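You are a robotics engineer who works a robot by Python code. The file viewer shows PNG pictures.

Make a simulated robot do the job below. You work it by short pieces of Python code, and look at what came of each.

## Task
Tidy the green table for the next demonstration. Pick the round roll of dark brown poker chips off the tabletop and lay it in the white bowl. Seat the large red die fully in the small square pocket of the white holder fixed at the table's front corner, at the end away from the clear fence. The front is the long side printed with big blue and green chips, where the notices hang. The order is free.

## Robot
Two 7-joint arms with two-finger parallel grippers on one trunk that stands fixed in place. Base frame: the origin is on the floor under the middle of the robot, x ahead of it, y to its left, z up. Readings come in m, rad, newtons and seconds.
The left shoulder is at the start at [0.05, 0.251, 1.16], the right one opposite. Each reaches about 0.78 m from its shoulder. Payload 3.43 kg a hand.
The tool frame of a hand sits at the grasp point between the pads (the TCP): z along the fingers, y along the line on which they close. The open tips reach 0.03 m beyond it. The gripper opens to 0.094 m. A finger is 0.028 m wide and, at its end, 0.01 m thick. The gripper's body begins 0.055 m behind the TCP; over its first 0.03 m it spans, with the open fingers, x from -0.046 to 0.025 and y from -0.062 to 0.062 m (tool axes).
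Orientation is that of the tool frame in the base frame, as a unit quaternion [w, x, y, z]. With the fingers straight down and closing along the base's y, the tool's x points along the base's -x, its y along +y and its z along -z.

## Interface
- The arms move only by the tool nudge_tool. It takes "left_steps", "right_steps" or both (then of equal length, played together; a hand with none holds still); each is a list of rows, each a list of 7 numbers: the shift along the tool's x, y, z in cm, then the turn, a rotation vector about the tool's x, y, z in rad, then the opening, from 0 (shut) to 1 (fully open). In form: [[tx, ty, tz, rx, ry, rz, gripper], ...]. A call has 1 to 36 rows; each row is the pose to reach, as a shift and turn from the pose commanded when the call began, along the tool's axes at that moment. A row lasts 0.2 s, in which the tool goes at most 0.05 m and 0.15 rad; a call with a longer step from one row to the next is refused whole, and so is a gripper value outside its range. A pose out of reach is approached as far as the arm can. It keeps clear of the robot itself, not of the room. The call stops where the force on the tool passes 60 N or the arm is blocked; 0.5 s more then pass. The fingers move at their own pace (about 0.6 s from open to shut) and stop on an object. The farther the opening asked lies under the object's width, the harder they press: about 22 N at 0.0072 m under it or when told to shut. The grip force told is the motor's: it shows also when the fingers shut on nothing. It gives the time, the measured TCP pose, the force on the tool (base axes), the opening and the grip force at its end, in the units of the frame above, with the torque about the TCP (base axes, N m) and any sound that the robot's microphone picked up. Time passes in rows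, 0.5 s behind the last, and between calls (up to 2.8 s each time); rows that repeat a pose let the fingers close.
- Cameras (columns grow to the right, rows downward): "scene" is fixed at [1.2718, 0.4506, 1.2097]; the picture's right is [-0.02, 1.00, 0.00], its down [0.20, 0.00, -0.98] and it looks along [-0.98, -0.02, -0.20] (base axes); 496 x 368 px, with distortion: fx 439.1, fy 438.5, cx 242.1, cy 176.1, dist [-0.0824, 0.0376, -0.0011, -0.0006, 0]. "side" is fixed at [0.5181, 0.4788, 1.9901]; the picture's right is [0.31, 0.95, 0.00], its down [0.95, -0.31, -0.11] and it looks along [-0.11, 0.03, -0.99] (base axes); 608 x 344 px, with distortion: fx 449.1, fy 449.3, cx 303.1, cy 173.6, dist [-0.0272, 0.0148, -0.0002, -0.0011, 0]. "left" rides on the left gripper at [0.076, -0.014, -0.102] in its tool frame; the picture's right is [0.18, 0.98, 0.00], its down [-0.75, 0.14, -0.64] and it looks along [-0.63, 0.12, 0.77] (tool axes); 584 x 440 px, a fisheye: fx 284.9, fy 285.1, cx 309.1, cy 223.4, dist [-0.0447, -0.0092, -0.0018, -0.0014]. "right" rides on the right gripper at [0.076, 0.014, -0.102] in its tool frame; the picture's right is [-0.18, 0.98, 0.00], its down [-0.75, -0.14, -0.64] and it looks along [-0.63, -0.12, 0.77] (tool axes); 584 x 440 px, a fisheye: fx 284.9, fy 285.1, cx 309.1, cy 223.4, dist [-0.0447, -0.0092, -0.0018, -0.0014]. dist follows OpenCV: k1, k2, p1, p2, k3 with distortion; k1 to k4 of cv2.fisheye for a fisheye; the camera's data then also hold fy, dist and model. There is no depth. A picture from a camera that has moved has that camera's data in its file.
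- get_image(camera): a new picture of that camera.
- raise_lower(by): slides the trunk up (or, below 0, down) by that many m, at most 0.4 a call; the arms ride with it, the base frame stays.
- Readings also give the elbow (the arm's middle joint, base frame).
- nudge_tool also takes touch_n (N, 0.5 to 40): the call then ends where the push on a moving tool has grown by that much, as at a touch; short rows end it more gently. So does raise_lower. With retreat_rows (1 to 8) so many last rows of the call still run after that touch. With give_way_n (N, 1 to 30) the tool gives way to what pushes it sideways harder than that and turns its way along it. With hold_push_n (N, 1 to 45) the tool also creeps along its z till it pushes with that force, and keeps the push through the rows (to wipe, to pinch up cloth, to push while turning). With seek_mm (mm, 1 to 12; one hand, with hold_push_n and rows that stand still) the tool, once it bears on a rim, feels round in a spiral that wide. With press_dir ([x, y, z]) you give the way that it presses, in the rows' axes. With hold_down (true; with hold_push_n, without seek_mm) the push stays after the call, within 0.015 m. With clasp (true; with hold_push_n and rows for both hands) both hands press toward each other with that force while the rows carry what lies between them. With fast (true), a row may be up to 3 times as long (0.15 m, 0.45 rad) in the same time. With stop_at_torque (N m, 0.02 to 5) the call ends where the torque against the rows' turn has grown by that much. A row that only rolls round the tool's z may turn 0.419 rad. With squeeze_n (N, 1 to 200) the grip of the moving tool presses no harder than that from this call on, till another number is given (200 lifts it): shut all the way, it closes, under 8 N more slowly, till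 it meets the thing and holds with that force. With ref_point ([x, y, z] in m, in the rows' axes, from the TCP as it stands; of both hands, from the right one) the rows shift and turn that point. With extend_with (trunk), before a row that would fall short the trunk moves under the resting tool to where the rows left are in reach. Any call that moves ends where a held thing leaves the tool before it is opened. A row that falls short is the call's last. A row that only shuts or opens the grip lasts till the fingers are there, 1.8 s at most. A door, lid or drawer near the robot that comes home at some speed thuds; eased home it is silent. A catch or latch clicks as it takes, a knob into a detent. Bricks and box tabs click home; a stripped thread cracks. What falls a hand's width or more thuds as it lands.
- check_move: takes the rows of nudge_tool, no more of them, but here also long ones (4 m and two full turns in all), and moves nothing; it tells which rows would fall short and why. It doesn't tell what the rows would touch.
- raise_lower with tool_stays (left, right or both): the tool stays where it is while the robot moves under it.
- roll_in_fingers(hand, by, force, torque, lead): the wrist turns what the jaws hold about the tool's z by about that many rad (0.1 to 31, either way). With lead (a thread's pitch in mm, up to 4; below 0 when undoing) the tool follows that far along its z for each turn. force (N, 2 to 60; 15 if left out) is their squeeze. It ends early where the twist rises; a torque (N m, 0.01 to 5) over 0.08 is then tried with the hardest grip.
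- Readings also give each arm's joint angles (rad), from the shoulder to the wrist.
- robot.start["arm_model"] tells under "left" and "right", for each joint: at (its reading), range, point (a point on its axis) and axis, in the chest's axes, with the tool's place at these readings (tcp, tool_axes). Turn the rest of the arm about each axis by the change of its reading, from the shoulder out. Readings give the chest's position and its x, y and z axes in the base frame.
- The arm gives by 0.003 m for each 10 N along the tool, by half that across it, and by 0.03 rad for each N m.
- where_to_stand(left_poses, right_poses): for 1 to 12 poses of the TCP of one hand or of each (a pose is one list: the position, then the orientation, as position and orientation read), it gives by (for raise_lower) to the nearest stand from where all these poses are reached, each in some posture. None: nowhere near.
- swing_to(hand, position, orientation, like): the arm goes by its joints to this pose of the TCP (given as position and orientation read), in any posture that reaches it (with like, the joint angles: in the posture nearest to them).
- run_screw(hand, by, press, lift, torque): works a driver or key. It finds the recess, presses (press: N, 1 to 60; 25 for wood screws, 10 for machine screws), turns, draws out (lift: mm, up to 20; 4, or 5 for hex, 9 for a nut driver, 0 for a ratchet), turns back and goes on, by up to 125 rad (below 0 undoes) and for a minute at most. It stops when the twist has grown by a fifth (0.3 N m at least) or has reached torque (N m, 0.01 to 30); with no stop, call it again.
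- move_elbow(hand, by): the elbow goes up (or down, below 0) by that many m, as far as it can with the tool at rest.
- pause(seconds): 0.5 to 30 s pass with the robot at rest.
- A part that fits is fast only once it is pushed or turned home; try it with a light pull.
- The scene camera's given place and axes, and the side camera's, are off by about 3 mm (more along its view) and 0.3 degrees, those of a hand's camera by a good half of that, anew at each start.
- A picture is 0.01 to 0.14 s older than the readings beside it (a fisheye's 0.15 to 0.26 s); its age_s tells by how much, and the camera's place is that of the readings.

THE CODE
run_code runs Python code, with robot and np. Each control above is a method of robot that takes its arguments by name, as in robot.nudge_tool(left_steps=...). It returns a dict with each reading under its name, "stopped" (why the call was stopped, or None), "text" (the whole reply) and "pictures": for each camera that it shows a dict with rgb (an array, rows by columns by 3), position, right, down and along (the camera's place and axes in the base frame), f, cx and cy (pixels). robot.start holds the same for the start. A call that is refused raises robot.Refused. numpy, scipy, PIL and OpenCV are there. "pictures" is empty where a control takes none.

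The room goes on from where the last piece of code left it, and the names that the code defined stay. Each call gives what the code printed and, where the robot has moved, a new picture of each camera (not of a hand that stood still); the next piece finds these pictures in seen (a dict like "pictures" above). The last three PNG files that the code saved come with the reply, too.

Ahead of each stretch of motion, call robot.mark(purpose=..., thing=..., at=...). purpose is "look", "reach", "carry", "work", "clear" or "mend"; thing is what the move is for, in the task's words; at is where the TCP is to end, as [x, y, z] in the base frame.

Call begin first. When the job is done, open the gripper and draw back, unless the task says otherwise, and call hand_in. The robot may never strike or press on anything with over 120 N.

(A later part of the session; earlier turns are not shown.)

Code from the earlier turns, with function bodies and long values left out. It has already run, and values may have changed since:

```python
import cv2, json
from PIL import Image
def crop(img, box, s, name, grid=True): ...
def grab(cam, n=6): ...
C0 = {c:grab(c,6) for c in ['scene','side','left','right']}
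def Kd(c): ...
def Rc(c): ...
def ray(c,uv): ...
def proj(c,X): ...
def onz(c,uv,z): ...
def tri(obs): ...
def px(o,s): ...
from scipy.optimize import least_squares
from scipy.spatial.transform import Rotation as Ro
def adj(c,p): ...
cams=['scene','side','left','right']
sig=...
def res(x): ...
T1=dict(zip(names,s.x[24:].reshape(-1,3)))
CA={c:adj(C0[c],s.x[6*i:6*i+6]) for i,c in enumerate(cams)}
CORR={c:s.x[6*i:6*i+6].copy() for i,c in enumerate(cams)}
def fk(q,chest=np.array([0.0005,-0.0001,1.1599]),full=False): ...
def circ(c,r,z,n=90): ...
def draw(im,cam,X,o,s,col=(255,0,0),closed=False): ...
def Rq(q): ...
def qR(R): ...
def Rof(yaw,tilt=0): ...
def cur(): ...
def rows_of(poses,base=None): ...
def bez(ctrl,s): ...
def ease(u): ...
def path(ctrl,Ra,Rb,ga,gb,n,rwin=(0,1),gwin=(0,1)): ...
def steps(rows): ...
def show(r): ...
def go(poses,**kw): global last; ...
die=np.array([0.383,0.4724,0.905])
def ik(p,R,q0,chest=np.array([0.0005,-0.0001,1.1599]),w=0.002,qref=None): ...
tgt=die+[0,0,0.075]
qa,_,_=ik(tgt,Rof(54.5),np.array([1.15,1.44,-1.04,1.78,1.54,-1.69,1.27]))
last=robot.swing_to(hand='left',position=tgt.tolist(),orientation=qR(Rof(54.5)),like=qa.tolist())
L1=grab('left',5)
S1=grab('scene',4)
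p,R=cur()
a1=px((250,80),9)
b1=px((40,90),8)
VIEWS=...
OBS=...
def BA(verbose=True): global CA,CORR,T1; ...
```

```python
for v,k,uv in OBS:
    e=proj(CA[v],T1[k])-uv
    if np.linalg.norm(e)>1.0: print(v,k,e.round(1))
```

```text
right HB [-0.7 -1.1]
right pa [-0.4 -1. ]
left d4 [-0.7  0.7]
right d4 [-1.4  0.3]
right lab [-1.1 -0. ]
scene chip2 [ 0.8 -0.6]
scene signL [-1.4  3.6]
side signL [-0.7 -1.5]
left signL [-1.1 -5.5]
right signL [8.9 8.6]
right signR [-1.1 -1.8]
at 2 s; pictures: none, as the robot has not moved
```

```python
OBS=[o for o in OBS if not (o[0]=='right' and o[1] in('signL','signR','d4'))]
BA()
```

```text
cost 38.412173800757934 249
[[-0.0012 -0.0016 -0.0023  0.0039 -0.0008  0.0009]
 [-0.0004  0.0016 -0.     -0.0052 -0.0019 -0.0019]
 [ 0.0007 -0.0006  0.0026  0.0039  0.0008  0.0004]
 [ 0.0001  0.0017  0.0016 -0.0022 -0.0008  0.0035]
 [-0.0002 -0.0003  0.      0.001   0.0019 -0.0026]
 [ 0.0003  0.0003  0.0001 -0.     -0.0017  0.0027]]
[(np.float64(0.11), np.float64(45.2)), (np.float64(0.1105), np.float64(-44.7)), (np.float64(0.1103), np.float64(-134.8)), (np.float64(0.1105), np.float64(135.2))] [0.5921 0.3819 0.8894]
[(np.float64(0.0518), np.float64(45.6)), (np.float64(0.0516), np.float64(-44.9)), (np.float64(0.0516), np.float64(-134.7)), (np.float64(0.0513), np.float64(135.4))] [0.593  0.3819 0.8893]
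[(np.float64(0.0447), np.float64(55.4)), (np.float64(0.045), np.float64(-35.0)), (np.float64(0.0447), np.float64(-125.0)), (np.float64(0.0447), np.float64(145.1))] [0.3857 0.471  0.9066]
pips [0.386  0.4713 0.9075] table 0.8593930440569492 0.8603290019111473 0.8604232992526388
at 2 s; pictures: none, as the robot has not moved
```

```python
cmd=(tgt.copy(),Rof(54.5))
def go(poses,**kw):
    global last,cmd
    rows=rows_of(poses,cmd); print('steps',steps(rows),len(rows))
    last=robot.nudge_tool(left_steps=rows,**kw); show(last)
    pf,Rf=fk(np.array(last['left_joint angles']),np.array(last['chest position'])); print(' fk',pf)
    if last['stopped'] is None: cmd=(poses[-1][0].copy(),poses[-1][1].copy())
    else: cmd=((pf+cur()[0])/2,cur()[1]); print(last['text'])
    return last
g0=np.array([0.3857,0.4712,0.922]); Rd=Rof(55.1)
robot.mark(purpose='reach',thing='large red die',at=g0.tolist())
ps=path([cmd[0],g0+[0,0,0.03],g0],cmd[1],Rd,1,0.64,5,rwin=(0,.6),gwin=(0,.8))+[(g0,Rd,0.0)]
r=go(ps)
```

```text
Traceback (most recent call last):
  File "code15", line 14, in <module>
    r=go(ps)
  File "code15", line 5, in go
    rows=rows_of(poses,cmd); print('steps',steps(rows),len(rows))
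                                           ~~~~~^^^^^^
  File "code7", line 31, in steps
    return np.linalg.norm(np.diff(a[:,:3],axis=0),axis=1).max().round(2), max((Ro.from_rotvec(a[i,3:6]).inv()*Ro.from_rotvec(a[i+1,3:6])).magnitude() for i in range(len(a)-1)).round(3)
                                                                          ^^^^^^^^^^^^^^^^^^^^^^^^^^^^^^^^^^^^^^^^^^^^^^^^^^^^^^^^^^^^^^^^^^^^^^^^^^^^^^^^^^^^^^^^^^^^^^^^^^^^^^^^^^^
AttributeError: 'float' object has no attribute 'round'
at 2 s; pictures: none, as the robot has not moved
```

```python
def steps(rows):
    a=np.vstack([np.zeros(7),np.array(rows)])
    return round(float(np.linalg.norm(np.diff(a[:,:3],axis=0),axis=1).max()),2), round(float(max((Ro.from_rotvec(a[i,3:6]).inv()*Ro.from_rotvec(a[i+1,3:6])).magnitude() for i in range(len(a)-1))),3)
robot.mark(purpose='reach',thing='large red die',at=g0.tolist())
r=go(ps)
```

```text
steps (1.8, 0.005) 6
None 4.9 [0.3857, 0.4715, 0.9204] F [0.6, 1.1, 0.0] M [0.0, 0.01, 0.0] w 0.0466 21.9 q [0.958, 1.421, -1.045, 1.758, 1.475, -1.504, 1.278] el [0.1057, 0.5426, 1.1327] [0.0004, 0.0001, 1.1591]
 yaw 55.18000000000001 z [ 0.0046 -0.0044 -1.    ] y [-0.8209  0.571  -0.0062]
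 fk [0.386  0.4714 0.9216]
at 5 s; pictures: scene, left, side
```

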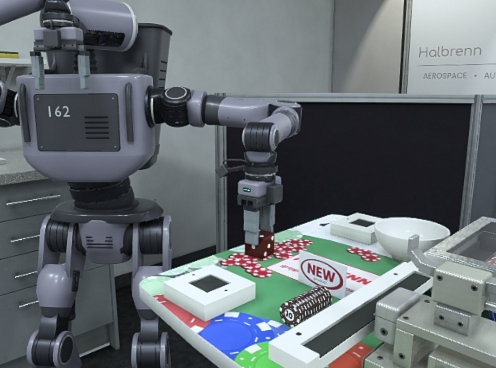

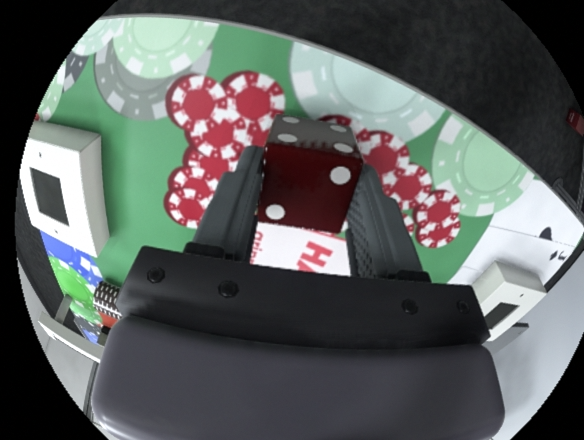

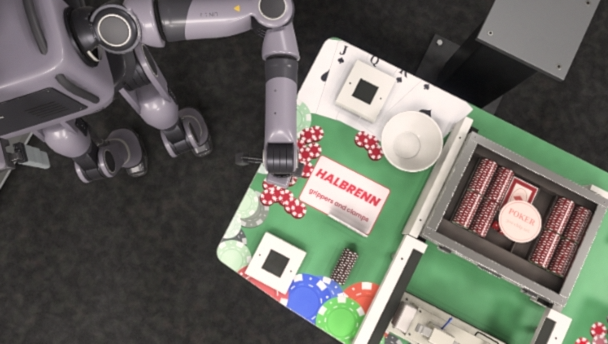

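```python
L2=grab('left',4); S2=grab('scene',4); st2=dict(last)
crop(L2['rgb'],(235,105,385,245),8,'a.png')
crop(S2['rgb'],(225,195,295,270),12,'b.png')
hov=np.array([0.5925,0.382,0.966]); Rh=Rof(45.2)
ps=path([cmd[0],cmd[0]+[0,0,0.09],hov+[-0.04,0.017,0.035],hov],cmd[1],Rh,0,0,12,rwin=(0.15,0.9))
for p,R,g in ps: print(p)
print(robot.check_move(left_steps=rows_of(ps,cmd))['text'])
```

```text
[0.3858 0.4711 0.9265]
[0.3881 0.4702 0.9395]
[0.3973 0.4662 0.9578]
[0.4169 0.4577 0.9746]
[0.4443 0.4459 0.9857]
[0.4753 0.4325 0.991 ]
[0.5067 0.4189 0.9914]
[0.5358 0.4063 0.988 ]
[0.5603 0.3958 0.9821]
[0.5785 0.388  0.975 ]
[0.5892 0.3834 0.9687]
[0.5925 0.382  0.966 ]
every row is in reach
at 5 s; pictures: scene, side, a.png, b.png
```

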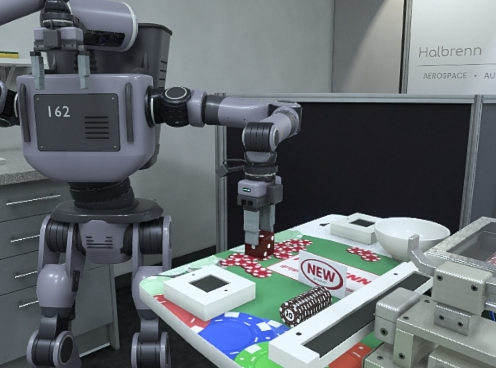

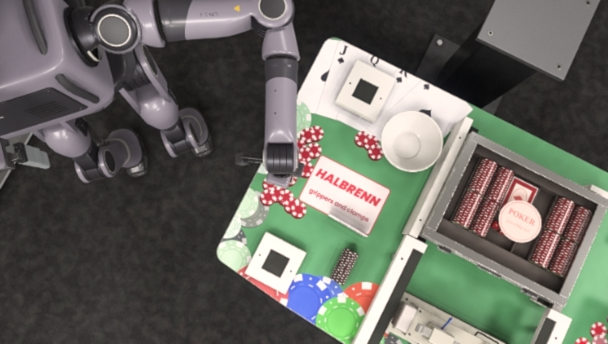

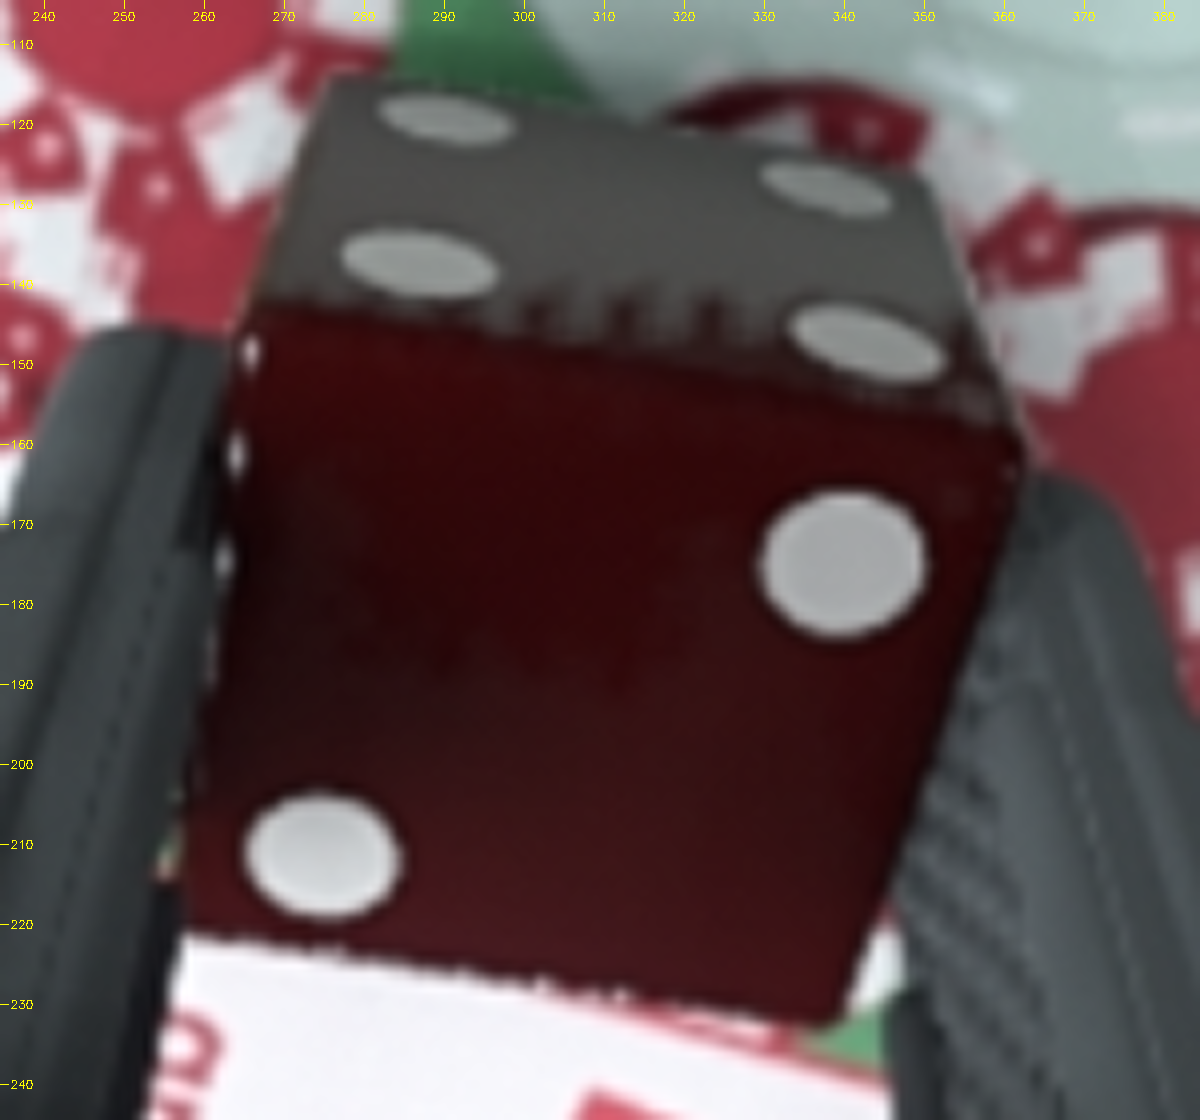

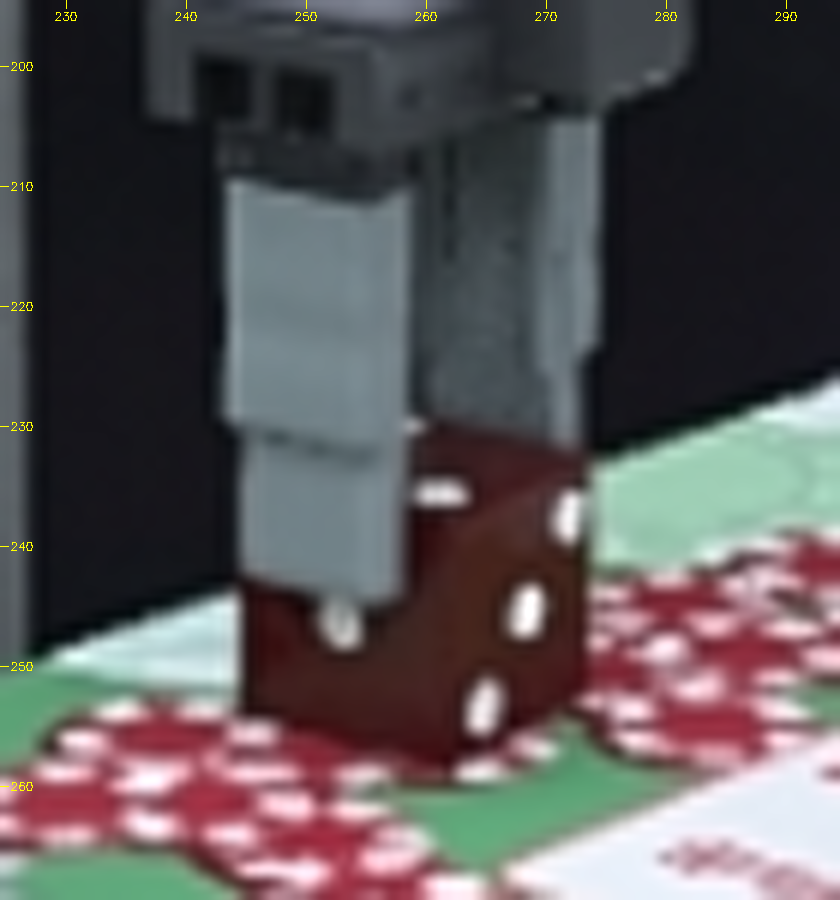

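```python
robot.mark(purpose='carry',thing='large red die',at=[0.5925,0.382,0.928])
r=go(ps)
L3=grab('left',5); S3=grab('scene',5); D3=grab('side',3); st3=dict(last)
crop(L3['rgb'],(200,50,420,260),5,'a.png')
crop(S3['rgb'],(155,215,265,330),9,'b.png')
```

```text
steps (3.42, 0.03) 12
None 7.7 [0.5925, 0.381, 0.9657] F [0.3, -0.3, -1.1] M [0.02, 0.0, -0.04] w 0.0466 22.2 q [1.407, 0.578, -1.121, 0.754, 1.216, -1.71, 0.908] el [0.3081, 0.398, 1.127] [0.0007, 0.0002, 1.1578]
 yaw 45.03 z [ 0.0008 -0.0018 -1.    ] y [-0.7075  0.7068 -0.0018]
 fk [0.5942 0.3825 0.9673]
at 8 s; pictures: scene, left, side, a.png, b.png
```

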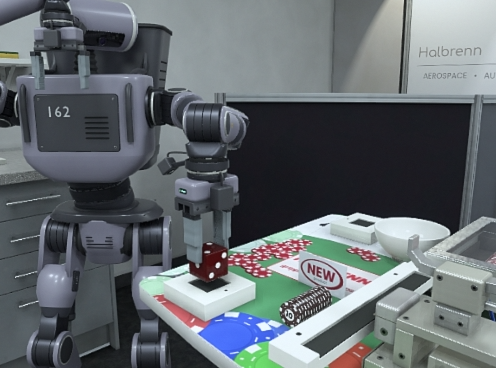

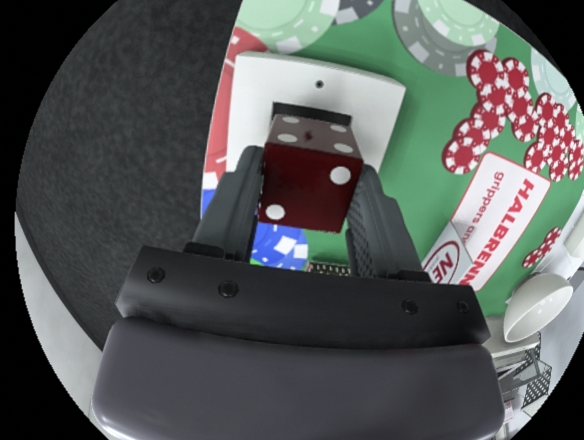

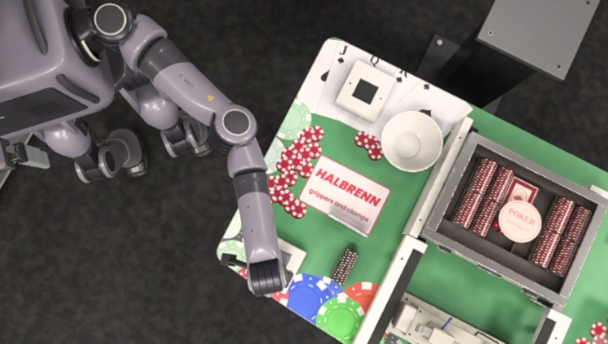

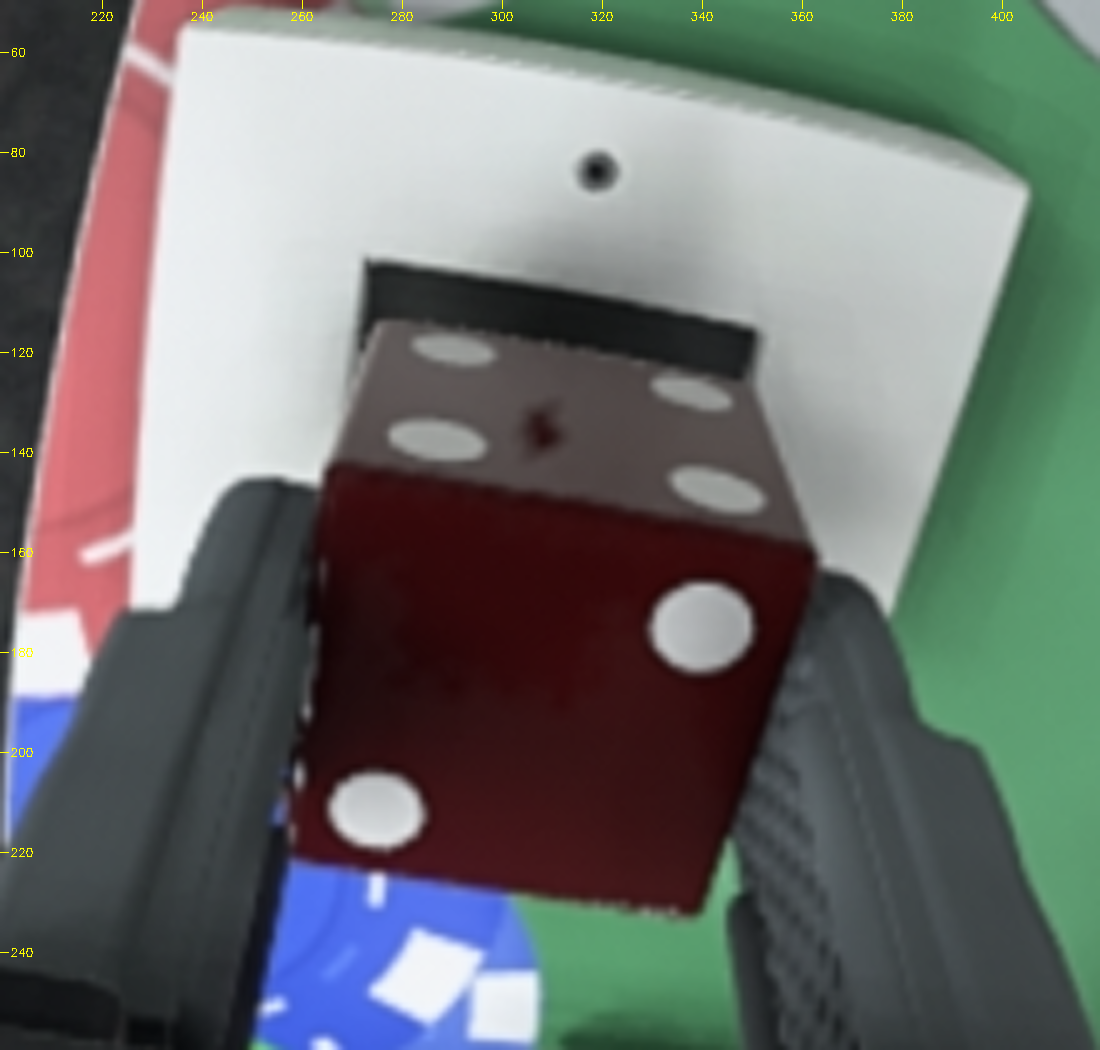

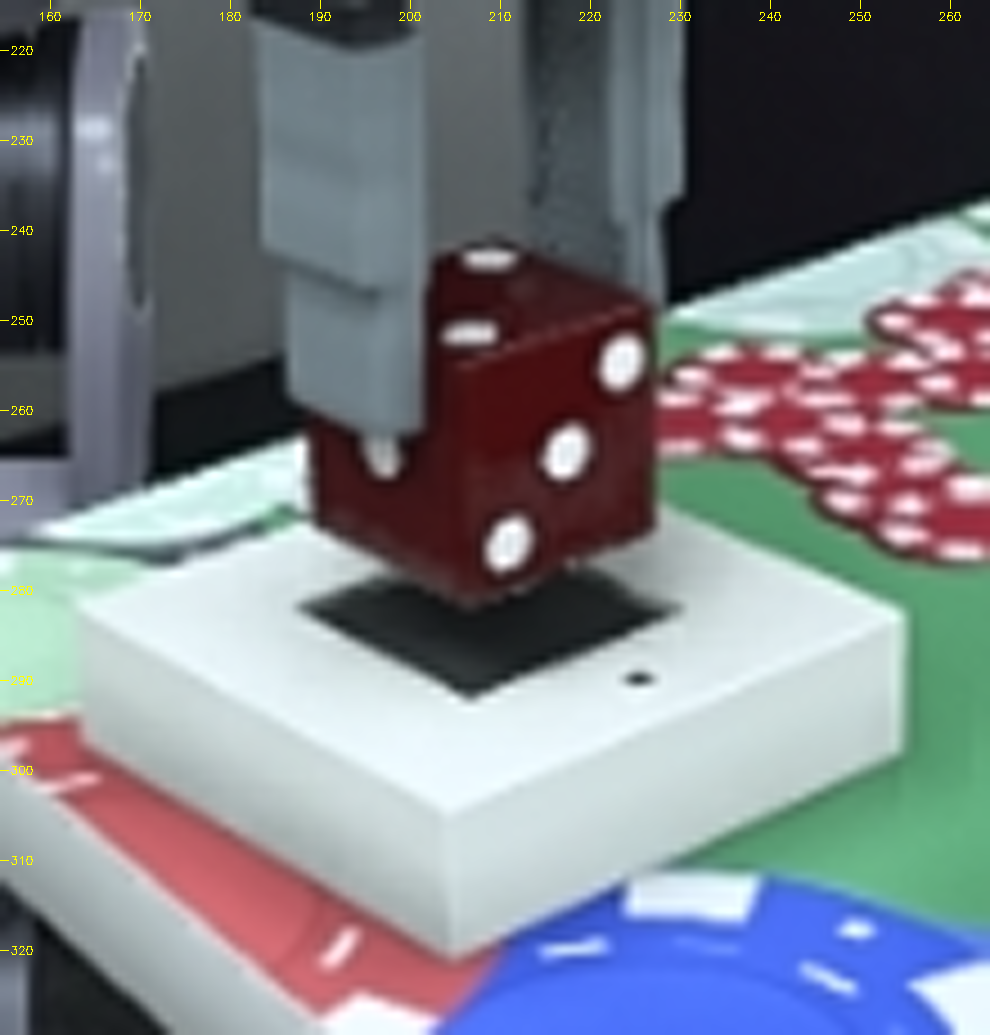

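```python
a3=px((200,50),5); s3=px((155,215),9)
VIEWS['L3']=('left',L3)
OBS+=[('L3','HD',a3(180,27)),('L3','HA',a3(1033,190)),('L3','pd',a3(366,259)),('L3','pa',a3(761,330)),('L3','s1',a3(597,171)),('L3','lab',np.array([487.,151.5]))]
OBS=[o for o in OBS if not(o[0]=='L3' and o[1]=='lab')]
BA()
for v,k,uv in OBS:
    if v=='L3': print(k,(proj(CA[v],T1[k])-uv).round(1),end='; ')
def dieobs(a,o):
    h=a/2; hb=h-0.0005
    # die frame: X = outward (azimuth yaw), Y = yaw+90, Z up
    L=[((-o,o,h),a3(702,627)),((o,-o,h),a3(377,810)),((-hb,-hb,hb),a3(326,465)),((-hb,hb,hb),a3(818,550)),((hb,hb,hb),a3(700,918)),((hb,-hb,hb),a3(290,858)),
       ((-hb,-hb,-hb),a3(380,320)),((-hb,hb,-hb),a3(750,380)),((-h,-o,-o),a3(453,349)),((-h,o,-o),a3(691,392)),((-h,-o,o),a3(437,440)),((-h,o,o),a3(718,490))]
    S=[((-o,o,h),s3(489,259)),((o,-o,h),s3(470,333)),((h,o,o),s3(622,362)),((h,0,0),s3(566,452)),((h,-o,-o),s3(509,543)),((-hb,-hb,-hb),s3(312,523)),((hb,-hb,-hb),s3(470,605)),((hb,hb,-hb),s3(657,527))]
    return L,S
def fd(x):
    L,S=dieobs(x[6],x[7]); R=Ro.from_euler('zyx',x[3:6][::1]).as_matrix()
    return np.r_[(proj(CA['L3'],np.array([m for m,_ in L])@R.T+x[:3])-np.array([u for _,u in L])).ravel(),(proj(CA['scene'],np.array([m for m,_ in S])@R.T+x[:3])-np.array([u for _,u in S])).ravel()]
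s=least_squares(fd,[0.5925,0.382,0.927,np.pi/4,0,0,0.046,0.0135],x_scale=0.001)
print(); print(s.x,np.degrees(s.x[3:6]),s.fun.round(1))
pc_=np.mean([T1[k] for k in ['pa','pb','pc','pd']],0); print('pocket',pc_,'delta',pc_-s.x[:3])
```

```text
cost 43.18936802254694 265
[[-0.0006 -0.0011 -0.0052  0.0032 -0.0011 -0.0004]
 [-0.0002  0.0016 -0.0025 -0.0057 -0.0013 -0.0032]
 [ 0.0009 -0.0012  0.0026  0.0032  0.0022 -0.0005]
 [-0.0004  0.0018  0.0014 -0.0031 -0.0011  0.003 ]
 [-0.0002 -0.0002 -0.      0.0004  0.0015 -0.0024]
 [-0.0002  0.0006  0.0005 -0.0006 -0.0019  0.0025]
 [ 0.0005 -0.0006 -0.0004  0.001   0.0009 -0.0002]]
[(np.float64(0.1101), np.float64(45.3)), (np.float64(0.1109), np.float64(-44.6)), (np.float64(0.1105), np.float64(-134.8)), (np.float64(0.1108), np.float64(135.2))] [0.5937 0.3825 0.8881]
[(np.float64(0.0521), np.float64(45.5)), (np.float64(0.0518), np.float64(-44.8)), (np.float64(0.0521), np.float64(-134.2)), (np.float64(0.052), np.float64(135.3))] [0.5944 0.3822 0.8881]
[(np.float64(0.0449), np.float64(55.4)), (np.float64(0.0452), np.float64(-34.9)), (np.float64(0.0449), np.float64(-125.0)), (np.float64(0.0449), np.float64(145.2))] [0.3862 0.4715 0.9052]
pips [0.3866 0.4718 0.9062] table 0.8579722629545511 0.85892572421027 0.8589343941055558
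HD [-0.1 -0.2]; HA [-0.  -0.4]; pd [0.2 0.4]; pa [-0.1  0. ]; s1 [ 0.2 -0.1]; 
[ 0.5935  0.3821  0.9277  0.79    0.0006 -0.0078  0.0467  0.0137] [45.2641  0.0355 -0.4463] [ 0.1 -1.2  0.3 -0.7  0.3  0.9  0.4  0.6 -0.  -0.3 -0.8  0.2 -0.2 -0.3
  1.   0.8 -0.3  0.1 -0.3 -0.2 -0.3  0.1 -0.4 -0.3  0.3 -0.2  0.4 -0.
  0.2 -0.3  0.2 -0.3  0.1 -0.2  0.   0.2 -0.1 -0.2  0.2  0.3]
pocket [0.5944 0.3822 0.8881] delta [ 0.0009  0.0002 -0.0396]
at 8 s; pictures: none, as the robot has not moved
```

```python
robot.mark(purpose='carry',thing='large red die',at=[0.5933,0.3822,0.925])
p0=cmd[0].copy(); xy=p0[:2]+[0.0008,0.0002]
zs=[0.962,0.957,0.953,0.949,0.945,0.941,0.9375,0.934,0.931,0.928,0.9255,0.923,0.9205,0.918]
ps=[(np.r_[xy,z],Rh,0.0) for z in zs]
r=go(ps,touch_n=5)
L4=grab('left',4); S4=grab('scene',5)
crop(L4['rgb'],(180,50,440,270),4,'a.png')
crop(S4['rgb'],(155,215,265,330),9,'b.png')
```

```text
steps (0.5, 0.0) 14
stopped in row 7 (left hand): the force on the tool changed by as much as was asked; the commanded pose now lies on the row's line, as far along as the tool got 9.5 [0.5948, 0.3822, 0.9494] F [0.1, -0.3, 1.0] M [0.05, -0.01, 0.01] w 0.0466 22.0 q [1.375, 0.567, -1.115, 0.733, 1.204, -1.674, 0.897] el [0.305, 0.3945, 1.114] [0.0004, -0.0, 1.1576]
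 yaw 45.18000000000001 z [-0.0003 -0.0045 -1.    ] y [-0.7093  0.7049 -0.0029]
 fk [0.5956 0.3823 0.9483]
t: 9.5
left_position: [0.5948, 0.3822, 0.9494]
left_orientation: [-0.001, -0.384, 0.923, -0.002]
left_force: [0.1, -0.3, 1.0]
left_ft_torque: [0.05, -0.01, 0.01]
left_width: 0.0466
left_grip_force: 22.0
left_joint angles: [1.375, 0.567, -1.115, 0.733, 1.204, -1.674, 0.897]
left_elbow: [0.305, 0.3945, 1.114]
right_position: [0.2771, 0.0244, 1.2384]
right_orientation: [0.0, 0.0, 1.0, 0.0]
right_force: [-0.3, 0.4, -0.6]
right_ft_torque: [-0.02, 0.01, 0.02]
right_width: 0.094
right_grip_force: 0.0
right_joint angles: [2.117, 0.033, -1.194, 1.539, -0.998, 1.925, -1.422]
right_elbow: [0.3018, -0.2429, 1.3189]
left joints allow a turn about the tool's z of: [3.84, -2.094]
trunk travel left (down, up): [-0.373, 0.058]
chest position: [0.0004, -0.0, 1.1576]
chest axes: [[1.0, 0.0, 0.0002], [0.0, 1.0, 0.0001], [-0.0002, -0.0001, 1.0]]
stopped in row 7 (left hand): the force on the tool changed by as much as was asked; the commanded pose now lies on the row's line, as far along as the tool got
at 10 s; pictures: scene, left, side, a.png, b.png
```

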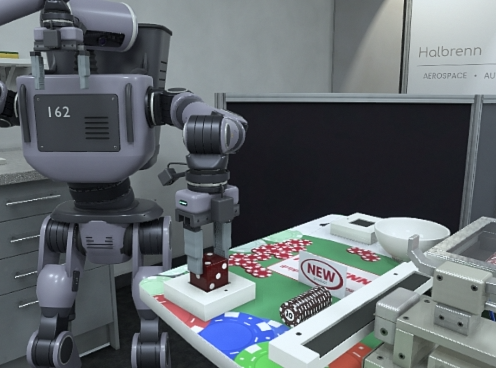

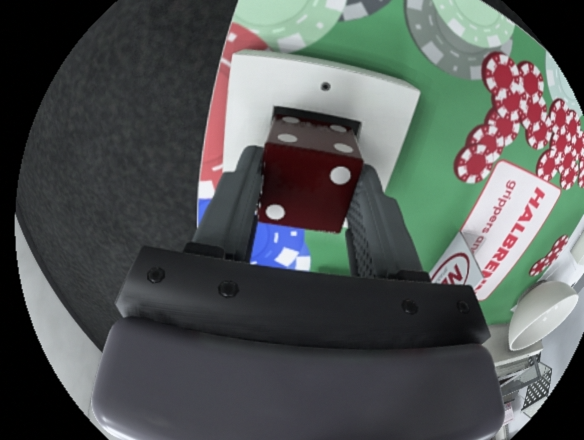

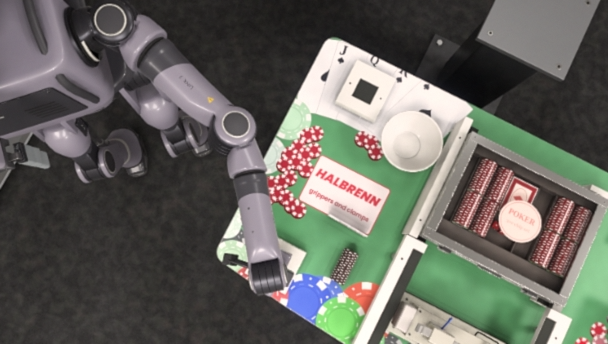

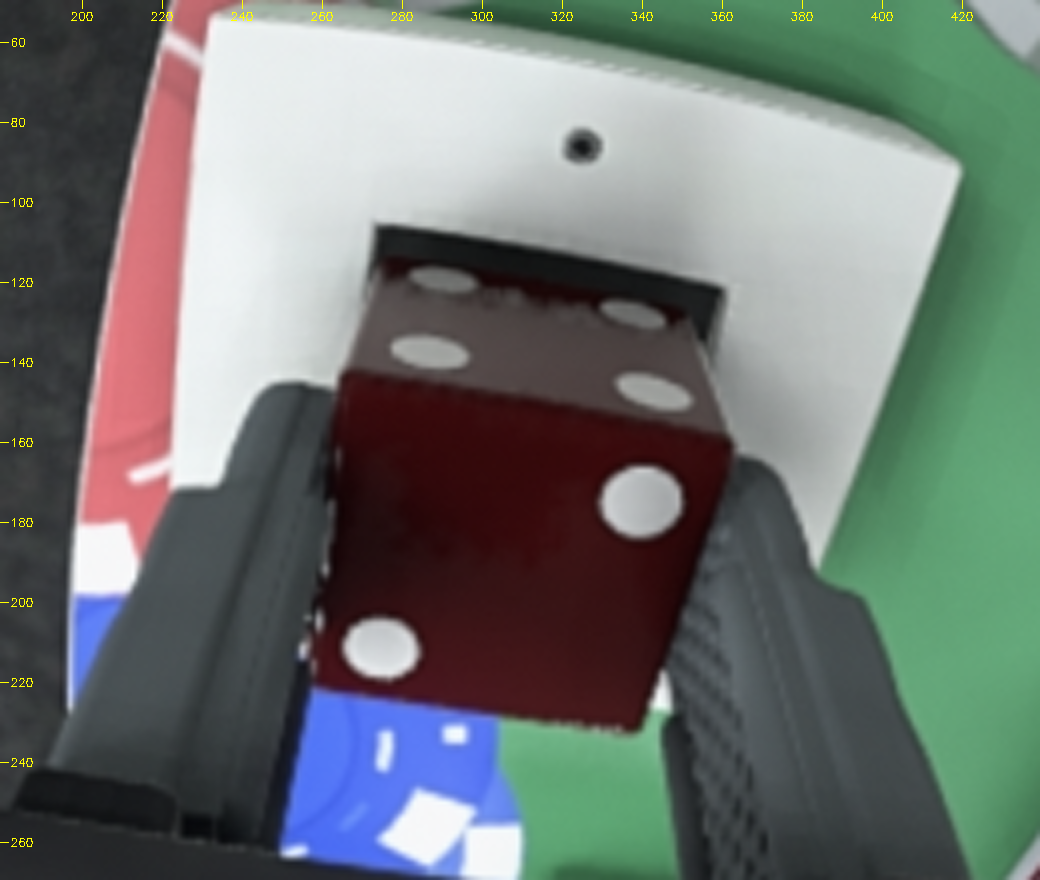

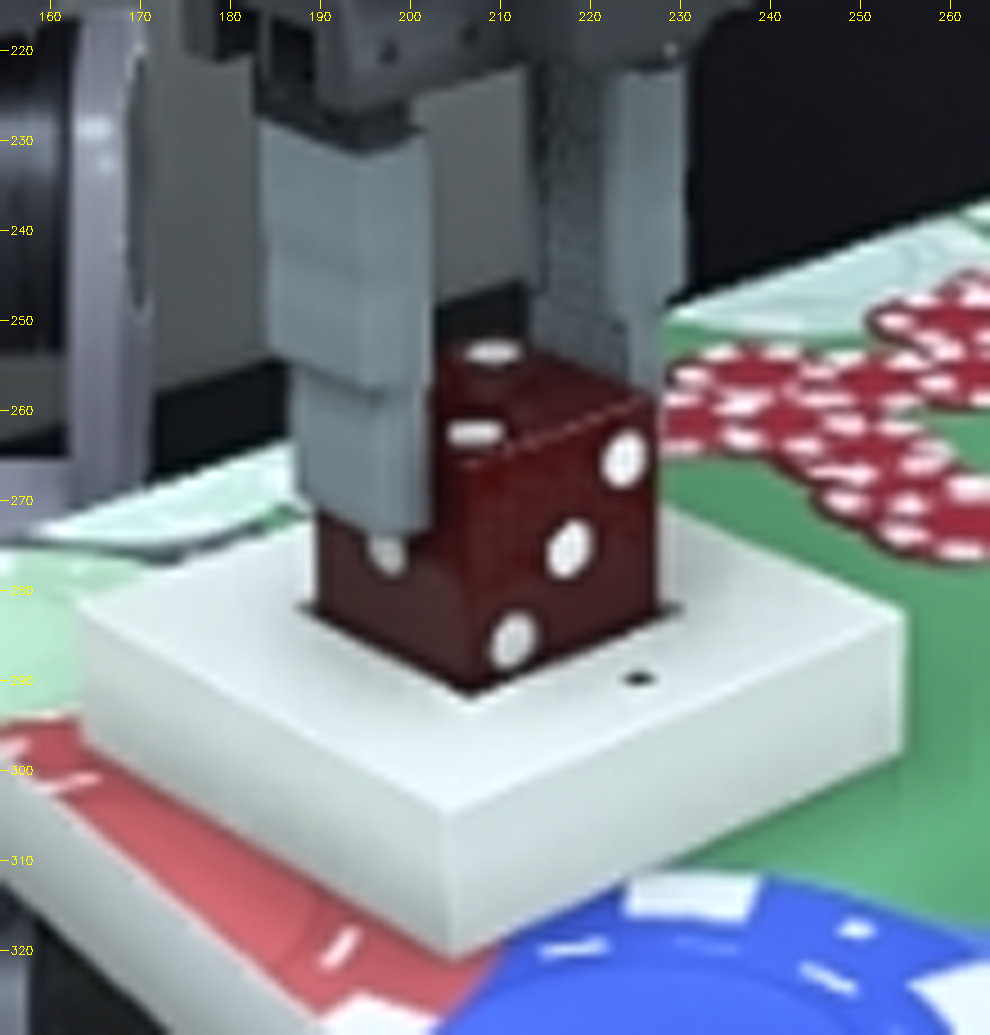

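```python
def stretch(c,box,s,lo,hi):
    x0,y0,x1,y1=box; g=c['f32'][y0:y1,x0:x1].mean(2)
    g=cv2.resize(g,None,fx=s,fy=s,interpolation=cv2.INTER_CUBIC)
    return np.clip((g-lo)/(hi-lo)*255,0,255).astype(np.uint8)
A=stretch(C0['scene'],(183,268,235,298),12,35,110)
B=stretch(L1,(55,132,107,198),12,35,110)
Cc=stretch(C0['left'],(222,214,274,252),12,25,90)
Dd=stretch(L2,(25,160,77,235),12,35,110)
H=max(A.shape[0]+Cc.shape[0],B.shape[0],Dd.shape[0]); im=np.zeros((H,624*3),np.uint8)
im[:A.shape[0],:624]=A; im[A.shape[0]:A.shape[0]+Cc.shape[0],:624]=Cc; im[:B.shape[0],624:1248]=B; im[:Dd.shape[0],1248:]=Dd
Image.fromarray(im).save('a.png')
crop(L4['rgb'],(255,95,375,170),11,'b.png')
crop(S4['rgb'],(180,262,238,298),22,'c.png')
```

```text
at 10 s; pictures: a.png, b.png, c.png
```

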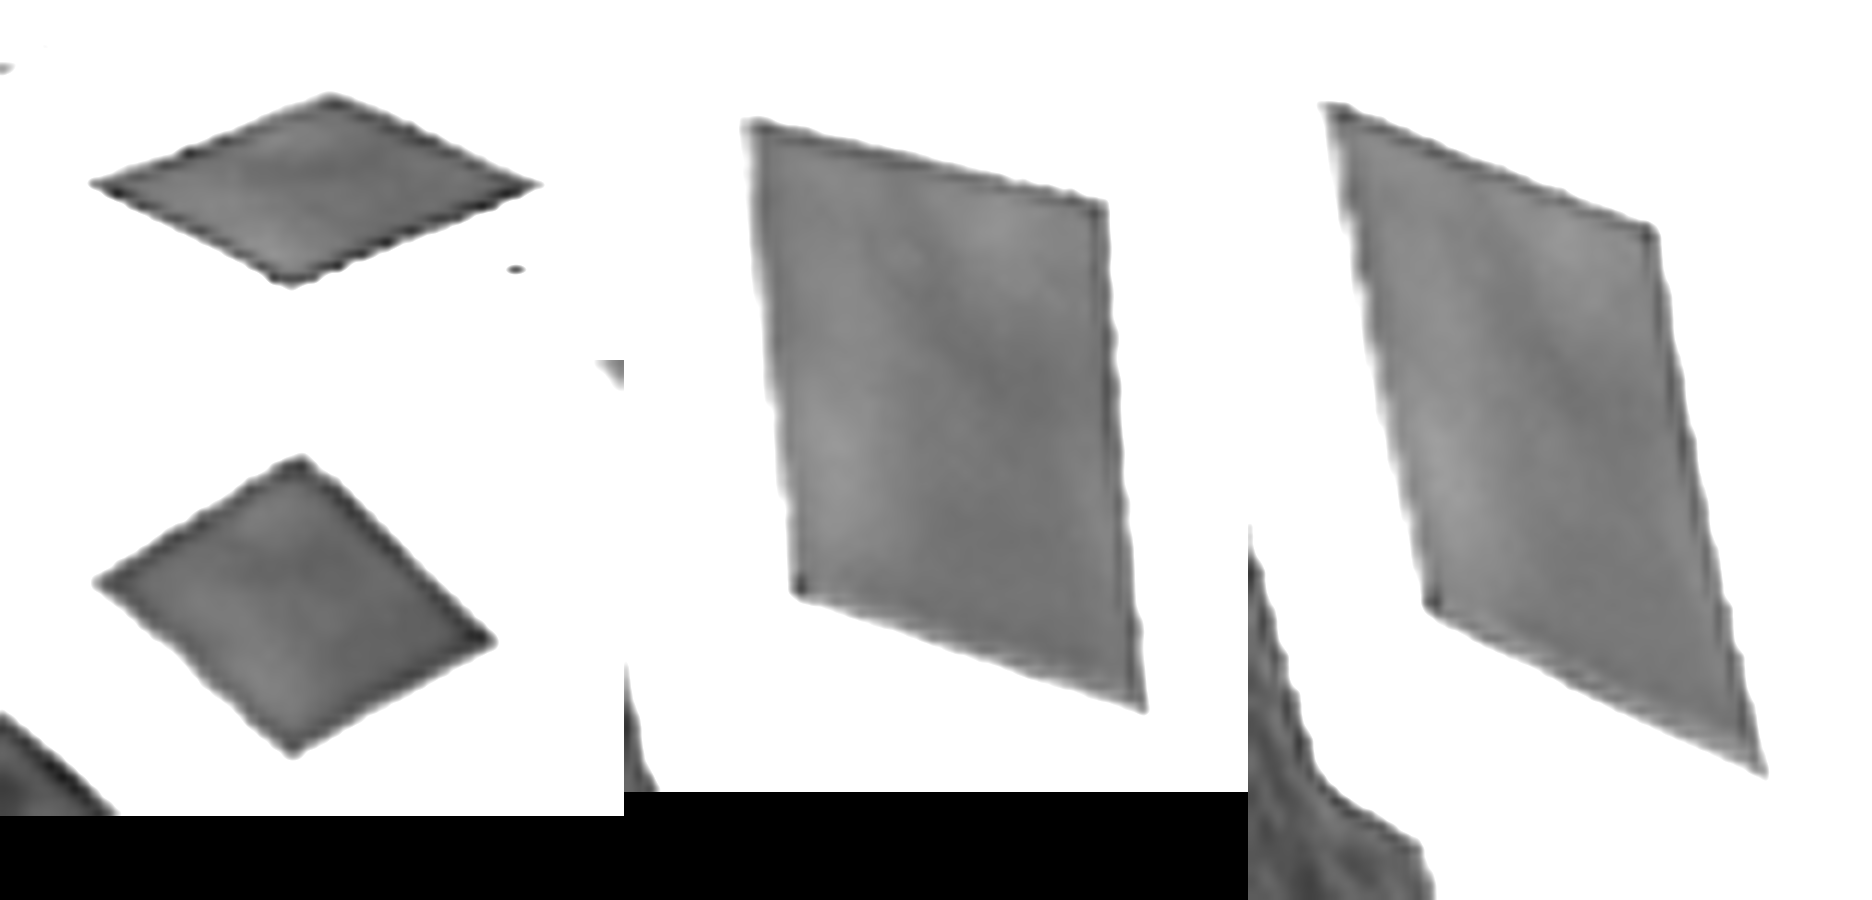

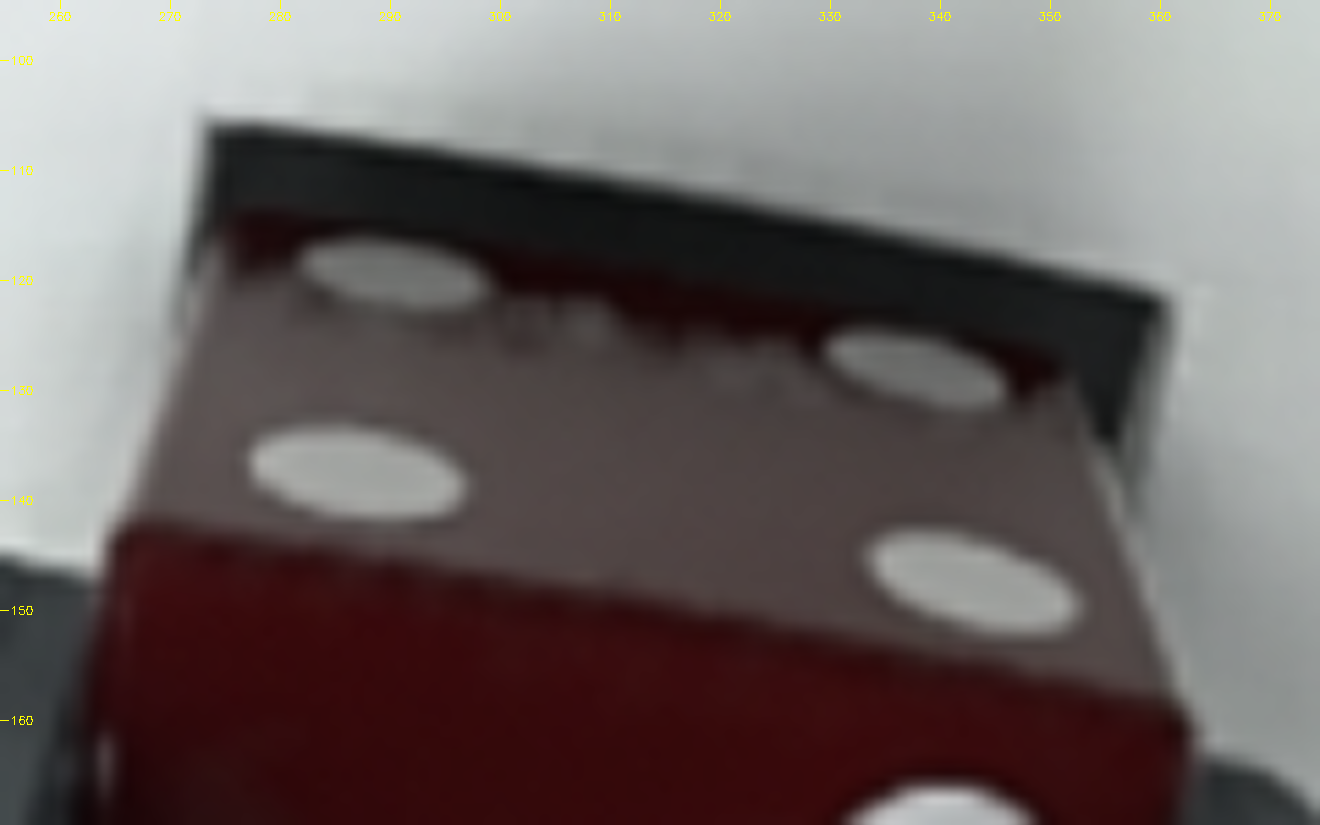

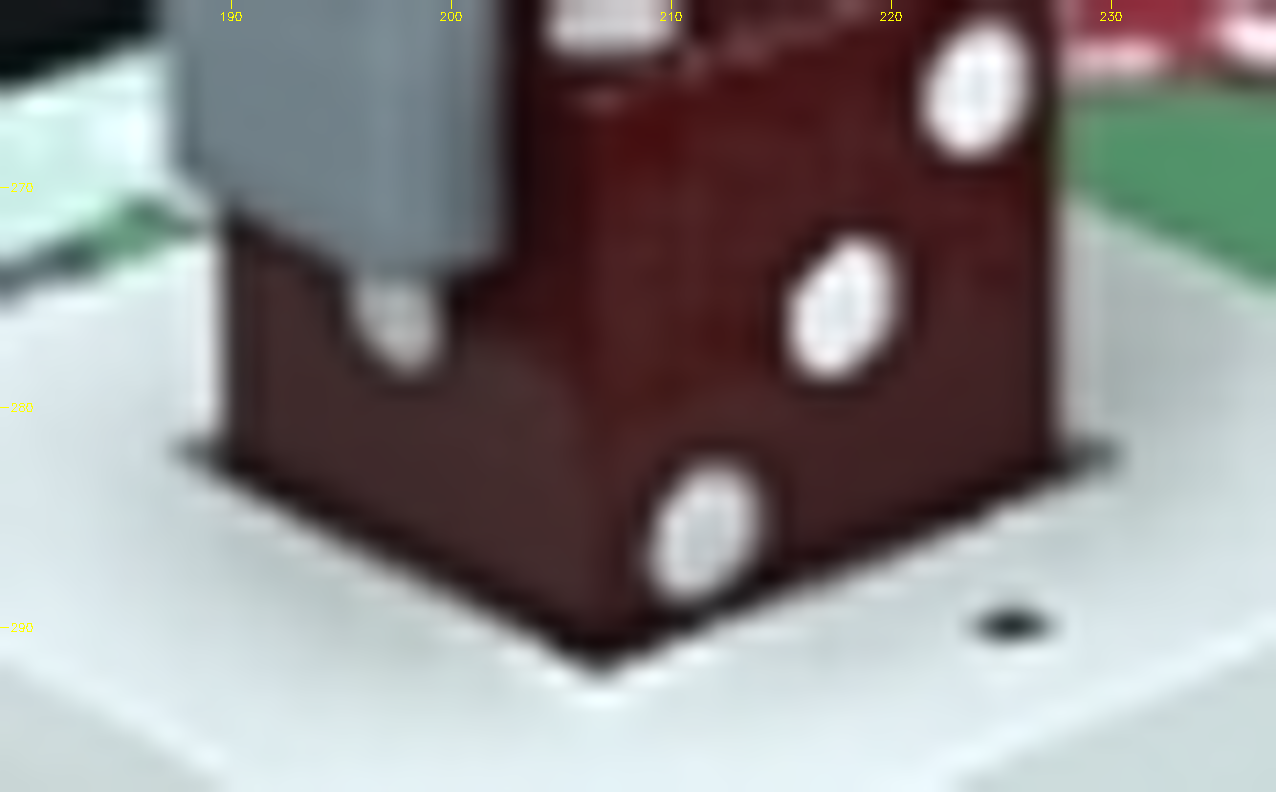

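```python
from scipy.ndimage import map_coordinates, gaussian_filter
L2c=adj(L2,CORR['left'])
pcn=np.mean([T1[k] for k in ['pa','pb','pc','pd']],0)
U=np.array([1,1,0])/2**.5; V=np.array([-1,1,0])/2**.5
gg=np.linspace(-0.017,0.017,50); GU,GV=np.meshgrid(gg,gg)
def rect(cam,f32,d):
    X=pcn+GU[...,None]*U+GV[...,None]*V-[0,0,d]
    uv=proj(cam,X.reshape(-1,3)); g=map_coordinates(gaussian_filter(f32.mean(2),0.4),[uv[:,1],uv[:,0]],order=1)
    return g
def ncc(a,b): a=a-a.mean();b=b-b.mean();return (a@b)/np.sqrt((a@a)*(b@b))
vs={'scene':(CA['scene'],C0['scene']['f32']),'side':(CA['side'],C0['side']['f32']),'L1':(CA['L1'],L1['f32'])}
for d in [-0.002,0,0.001,0.002,0.003,0.004,0.006]:
    g={k:rect(*v,d) for k,v in vs.items()}
    print(d,round(ncc(g['scene'],g['L1']),3),round(ncc(g['side'],g['L1']),3),round(ncc(g['side'],g['scene']),3))
im=np.hstack([cv2.resize(np.clip((lambda g:(g-g.mean())/g.std()*45+128)(rect(*v,0.002)),0,255).reshape(50,50).astype(np.uint8),None,fx=7,fy=7) for v in vs.values()])
Image.fromarray(im).save('a.png')
a4=px((180,50),4); b4=px((255,95),11); s4=px((180,262),22)
VIEWS['L4']=('left',L4)
OBS+=[('L4','HD',a4(211,15)),('L4','HA',a4(963,168)),('L4','pd',b4(203,119)),('L4','pa',b4(1177,296)),('L4','s1',a4(582,146))]
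BA()
def fd4(x):
    L,S=dieobs(x[6],x[7]); R=Ro.from_euler('zyx',x[3:6]).as_matrix(); h=x[6]/2;o=x[7]
    S=[((-o,o,h),s3(493,352)),((o,-o,h),s3(474,433)),((h,o,o),s4(976,90)),((h,0,0),s4(841,309)),((h,-o,-o),s4(706,533))]
    return np.r_[(proj(CA['L4'],np.array([m for m,_ in L])@R.T+x[:3])-np.array([u for _,u in L])).ravel(),(proj(CA['scene'],np.array([m for m,_ in S])@R.T+x[:3])-np.array([u for _,u in S])).ravel()]
s=least_squares(fd4,[0.5925,0.382,0.91,np.pi/4,0,0,0.046,0.0135],x_scale=0.001)
print(s.x,np.degrees(s.x[3:6]),s.fun.round(1))
pc_=np.mean([T1[k] for k in ['pa','pb','pc','pd']],0); dl=s.x[:3]-pc_; print('die-pocket u,v',dl@U,dl@V,'base depth',dl[2]-s.x[6]/2)
```

```text
-0.002 0.249 0.836 0.402
0 0.747 0.936 0.865
0.001 0.898 0.969 0.954
0.002 0.948 0.986 0.961
0.003 0.855 0.981 0.899
0.004 0.355 0.952 0.442
0.006 0.023 0.82 0.078
cost 45.95497046655401 281
[[-0.0006 -0.0013 -0.0043  0.0034 -0.0011 -0.0002]
 [-0.0002  0.0016 -0.0018 -0.0055 -0.0014 -0.0031]
 [ 0.0008 -0.0011  0.0026  0.0033  0.0021 -0.0007]
 [-0.0001  0.0018  0.0014 -0.003  -0.0008  0.0031]
 [-0.0002 -0.0002  0.      0.0004  0.0016 -0.0023]
 [-0.0001  0.0006  0.0004 -0.0006 -0.0019  0.0026]
 [ 0.0009 -0.0006 -0.0006  0.0011  0.0013  0.0003]
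 [-0.0005 -0.      0.0003 -0.0001 -0.0004 -0.0008]]
[(np.float64(0.1099), np.float64(45.3)), (np.float64(0.1108), np.float64(-44.6)), (np.float64(0.1104), np.float64(-134.8)), (np.float64(0.1106), np.float64(135.1))] [0.5932 0.3826 0.8885]
[(np.float64(0.0522), np.float64(45.3)), (np.float64(0.0517), np.float64(-44.8)), (np.float64(0.052), np.float64(-134.0)), (np.float64(0.0524), np.float64(135.4))] [0.594  0.3822 0.8885]
[(np.float64(0.0448), np.float64(55.4)), (np.float64(0.0452), np.float64(-34.9)), (np.float64(0.0448), np.float64(-125.0)), (np.float64(0.0449), np.float64(145.2))] [0.3861 0.4715 0.9057]
pips [0.3865 0.4717 0.9067] table 0.8584714034439167 0.8594205611689643 0.8594431713182605
[ 0.5964  0.3823  0.91    0.7918 -0.0049 -0.0061  0.0466  0.0136] [45.3685 -0.2822 -0.3498] [ 0.1 -1.2  0.4 -0.6  0.3  0.9  0.4  0.5  0.1 -0.2 -0.8  0.3 -0.2 -0.3
  1.   0.8 -0.3  0.2 -0.2 -0.1 -0.3  0.1 -0.4 -0.3 -0.   0.3  0.1  0.1
  0.  -0.2 -0.  -0.1 -0.2  0. ]
die-pocket u,v 0.001743705198164933 -0.0016216812218638745 base depth -0.0017805783673032968
at 10 s; pictures: a.png
```

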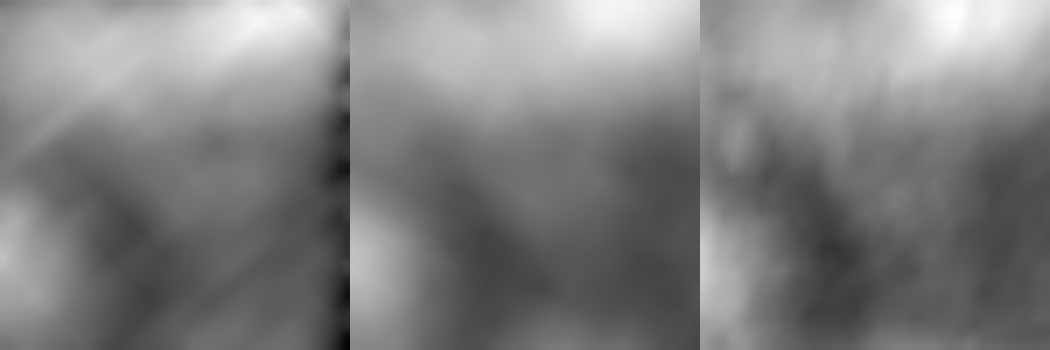

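```python
pc0=cmd[0]+np.array([-0.0018,0,0])
robot.mark(purpose='work',thing='large red die',at=pc0.tolist())
cmd=(cmd[0],Rh)
r=go([(pc0,Rh,0.0)]*5,hold_push_n=15)
print(r['text'].split('chest axes')[1])
```

```text
steps (0.18, 0.0) 5
None 10.7 [0.5937, 0.3819, 0.9488] F [2.9, 2.4, 13.2] M [0.05, 0.18, -0.02] w 0.0466 22.2 q [1.368, 0.572, -1.112, 0.749, 1.203, -1.676, 0.904] el [0.3077, 0.3959, 1.1155] [-0.0016, -0.0003, 1.1581]
 yaw 45.03 z [ 0.0015 -0.0037 -1.    ] y [-0.7075  0.7068 -0.0037]
 fk [0.5921 0.3808 0.9474]
: [[1.0, 0.0, 0.001], [0.0, 1.0, 0.0006], [-0.001, -0.0006, 1.0]]
at 11 s; pictures: scene, side
```

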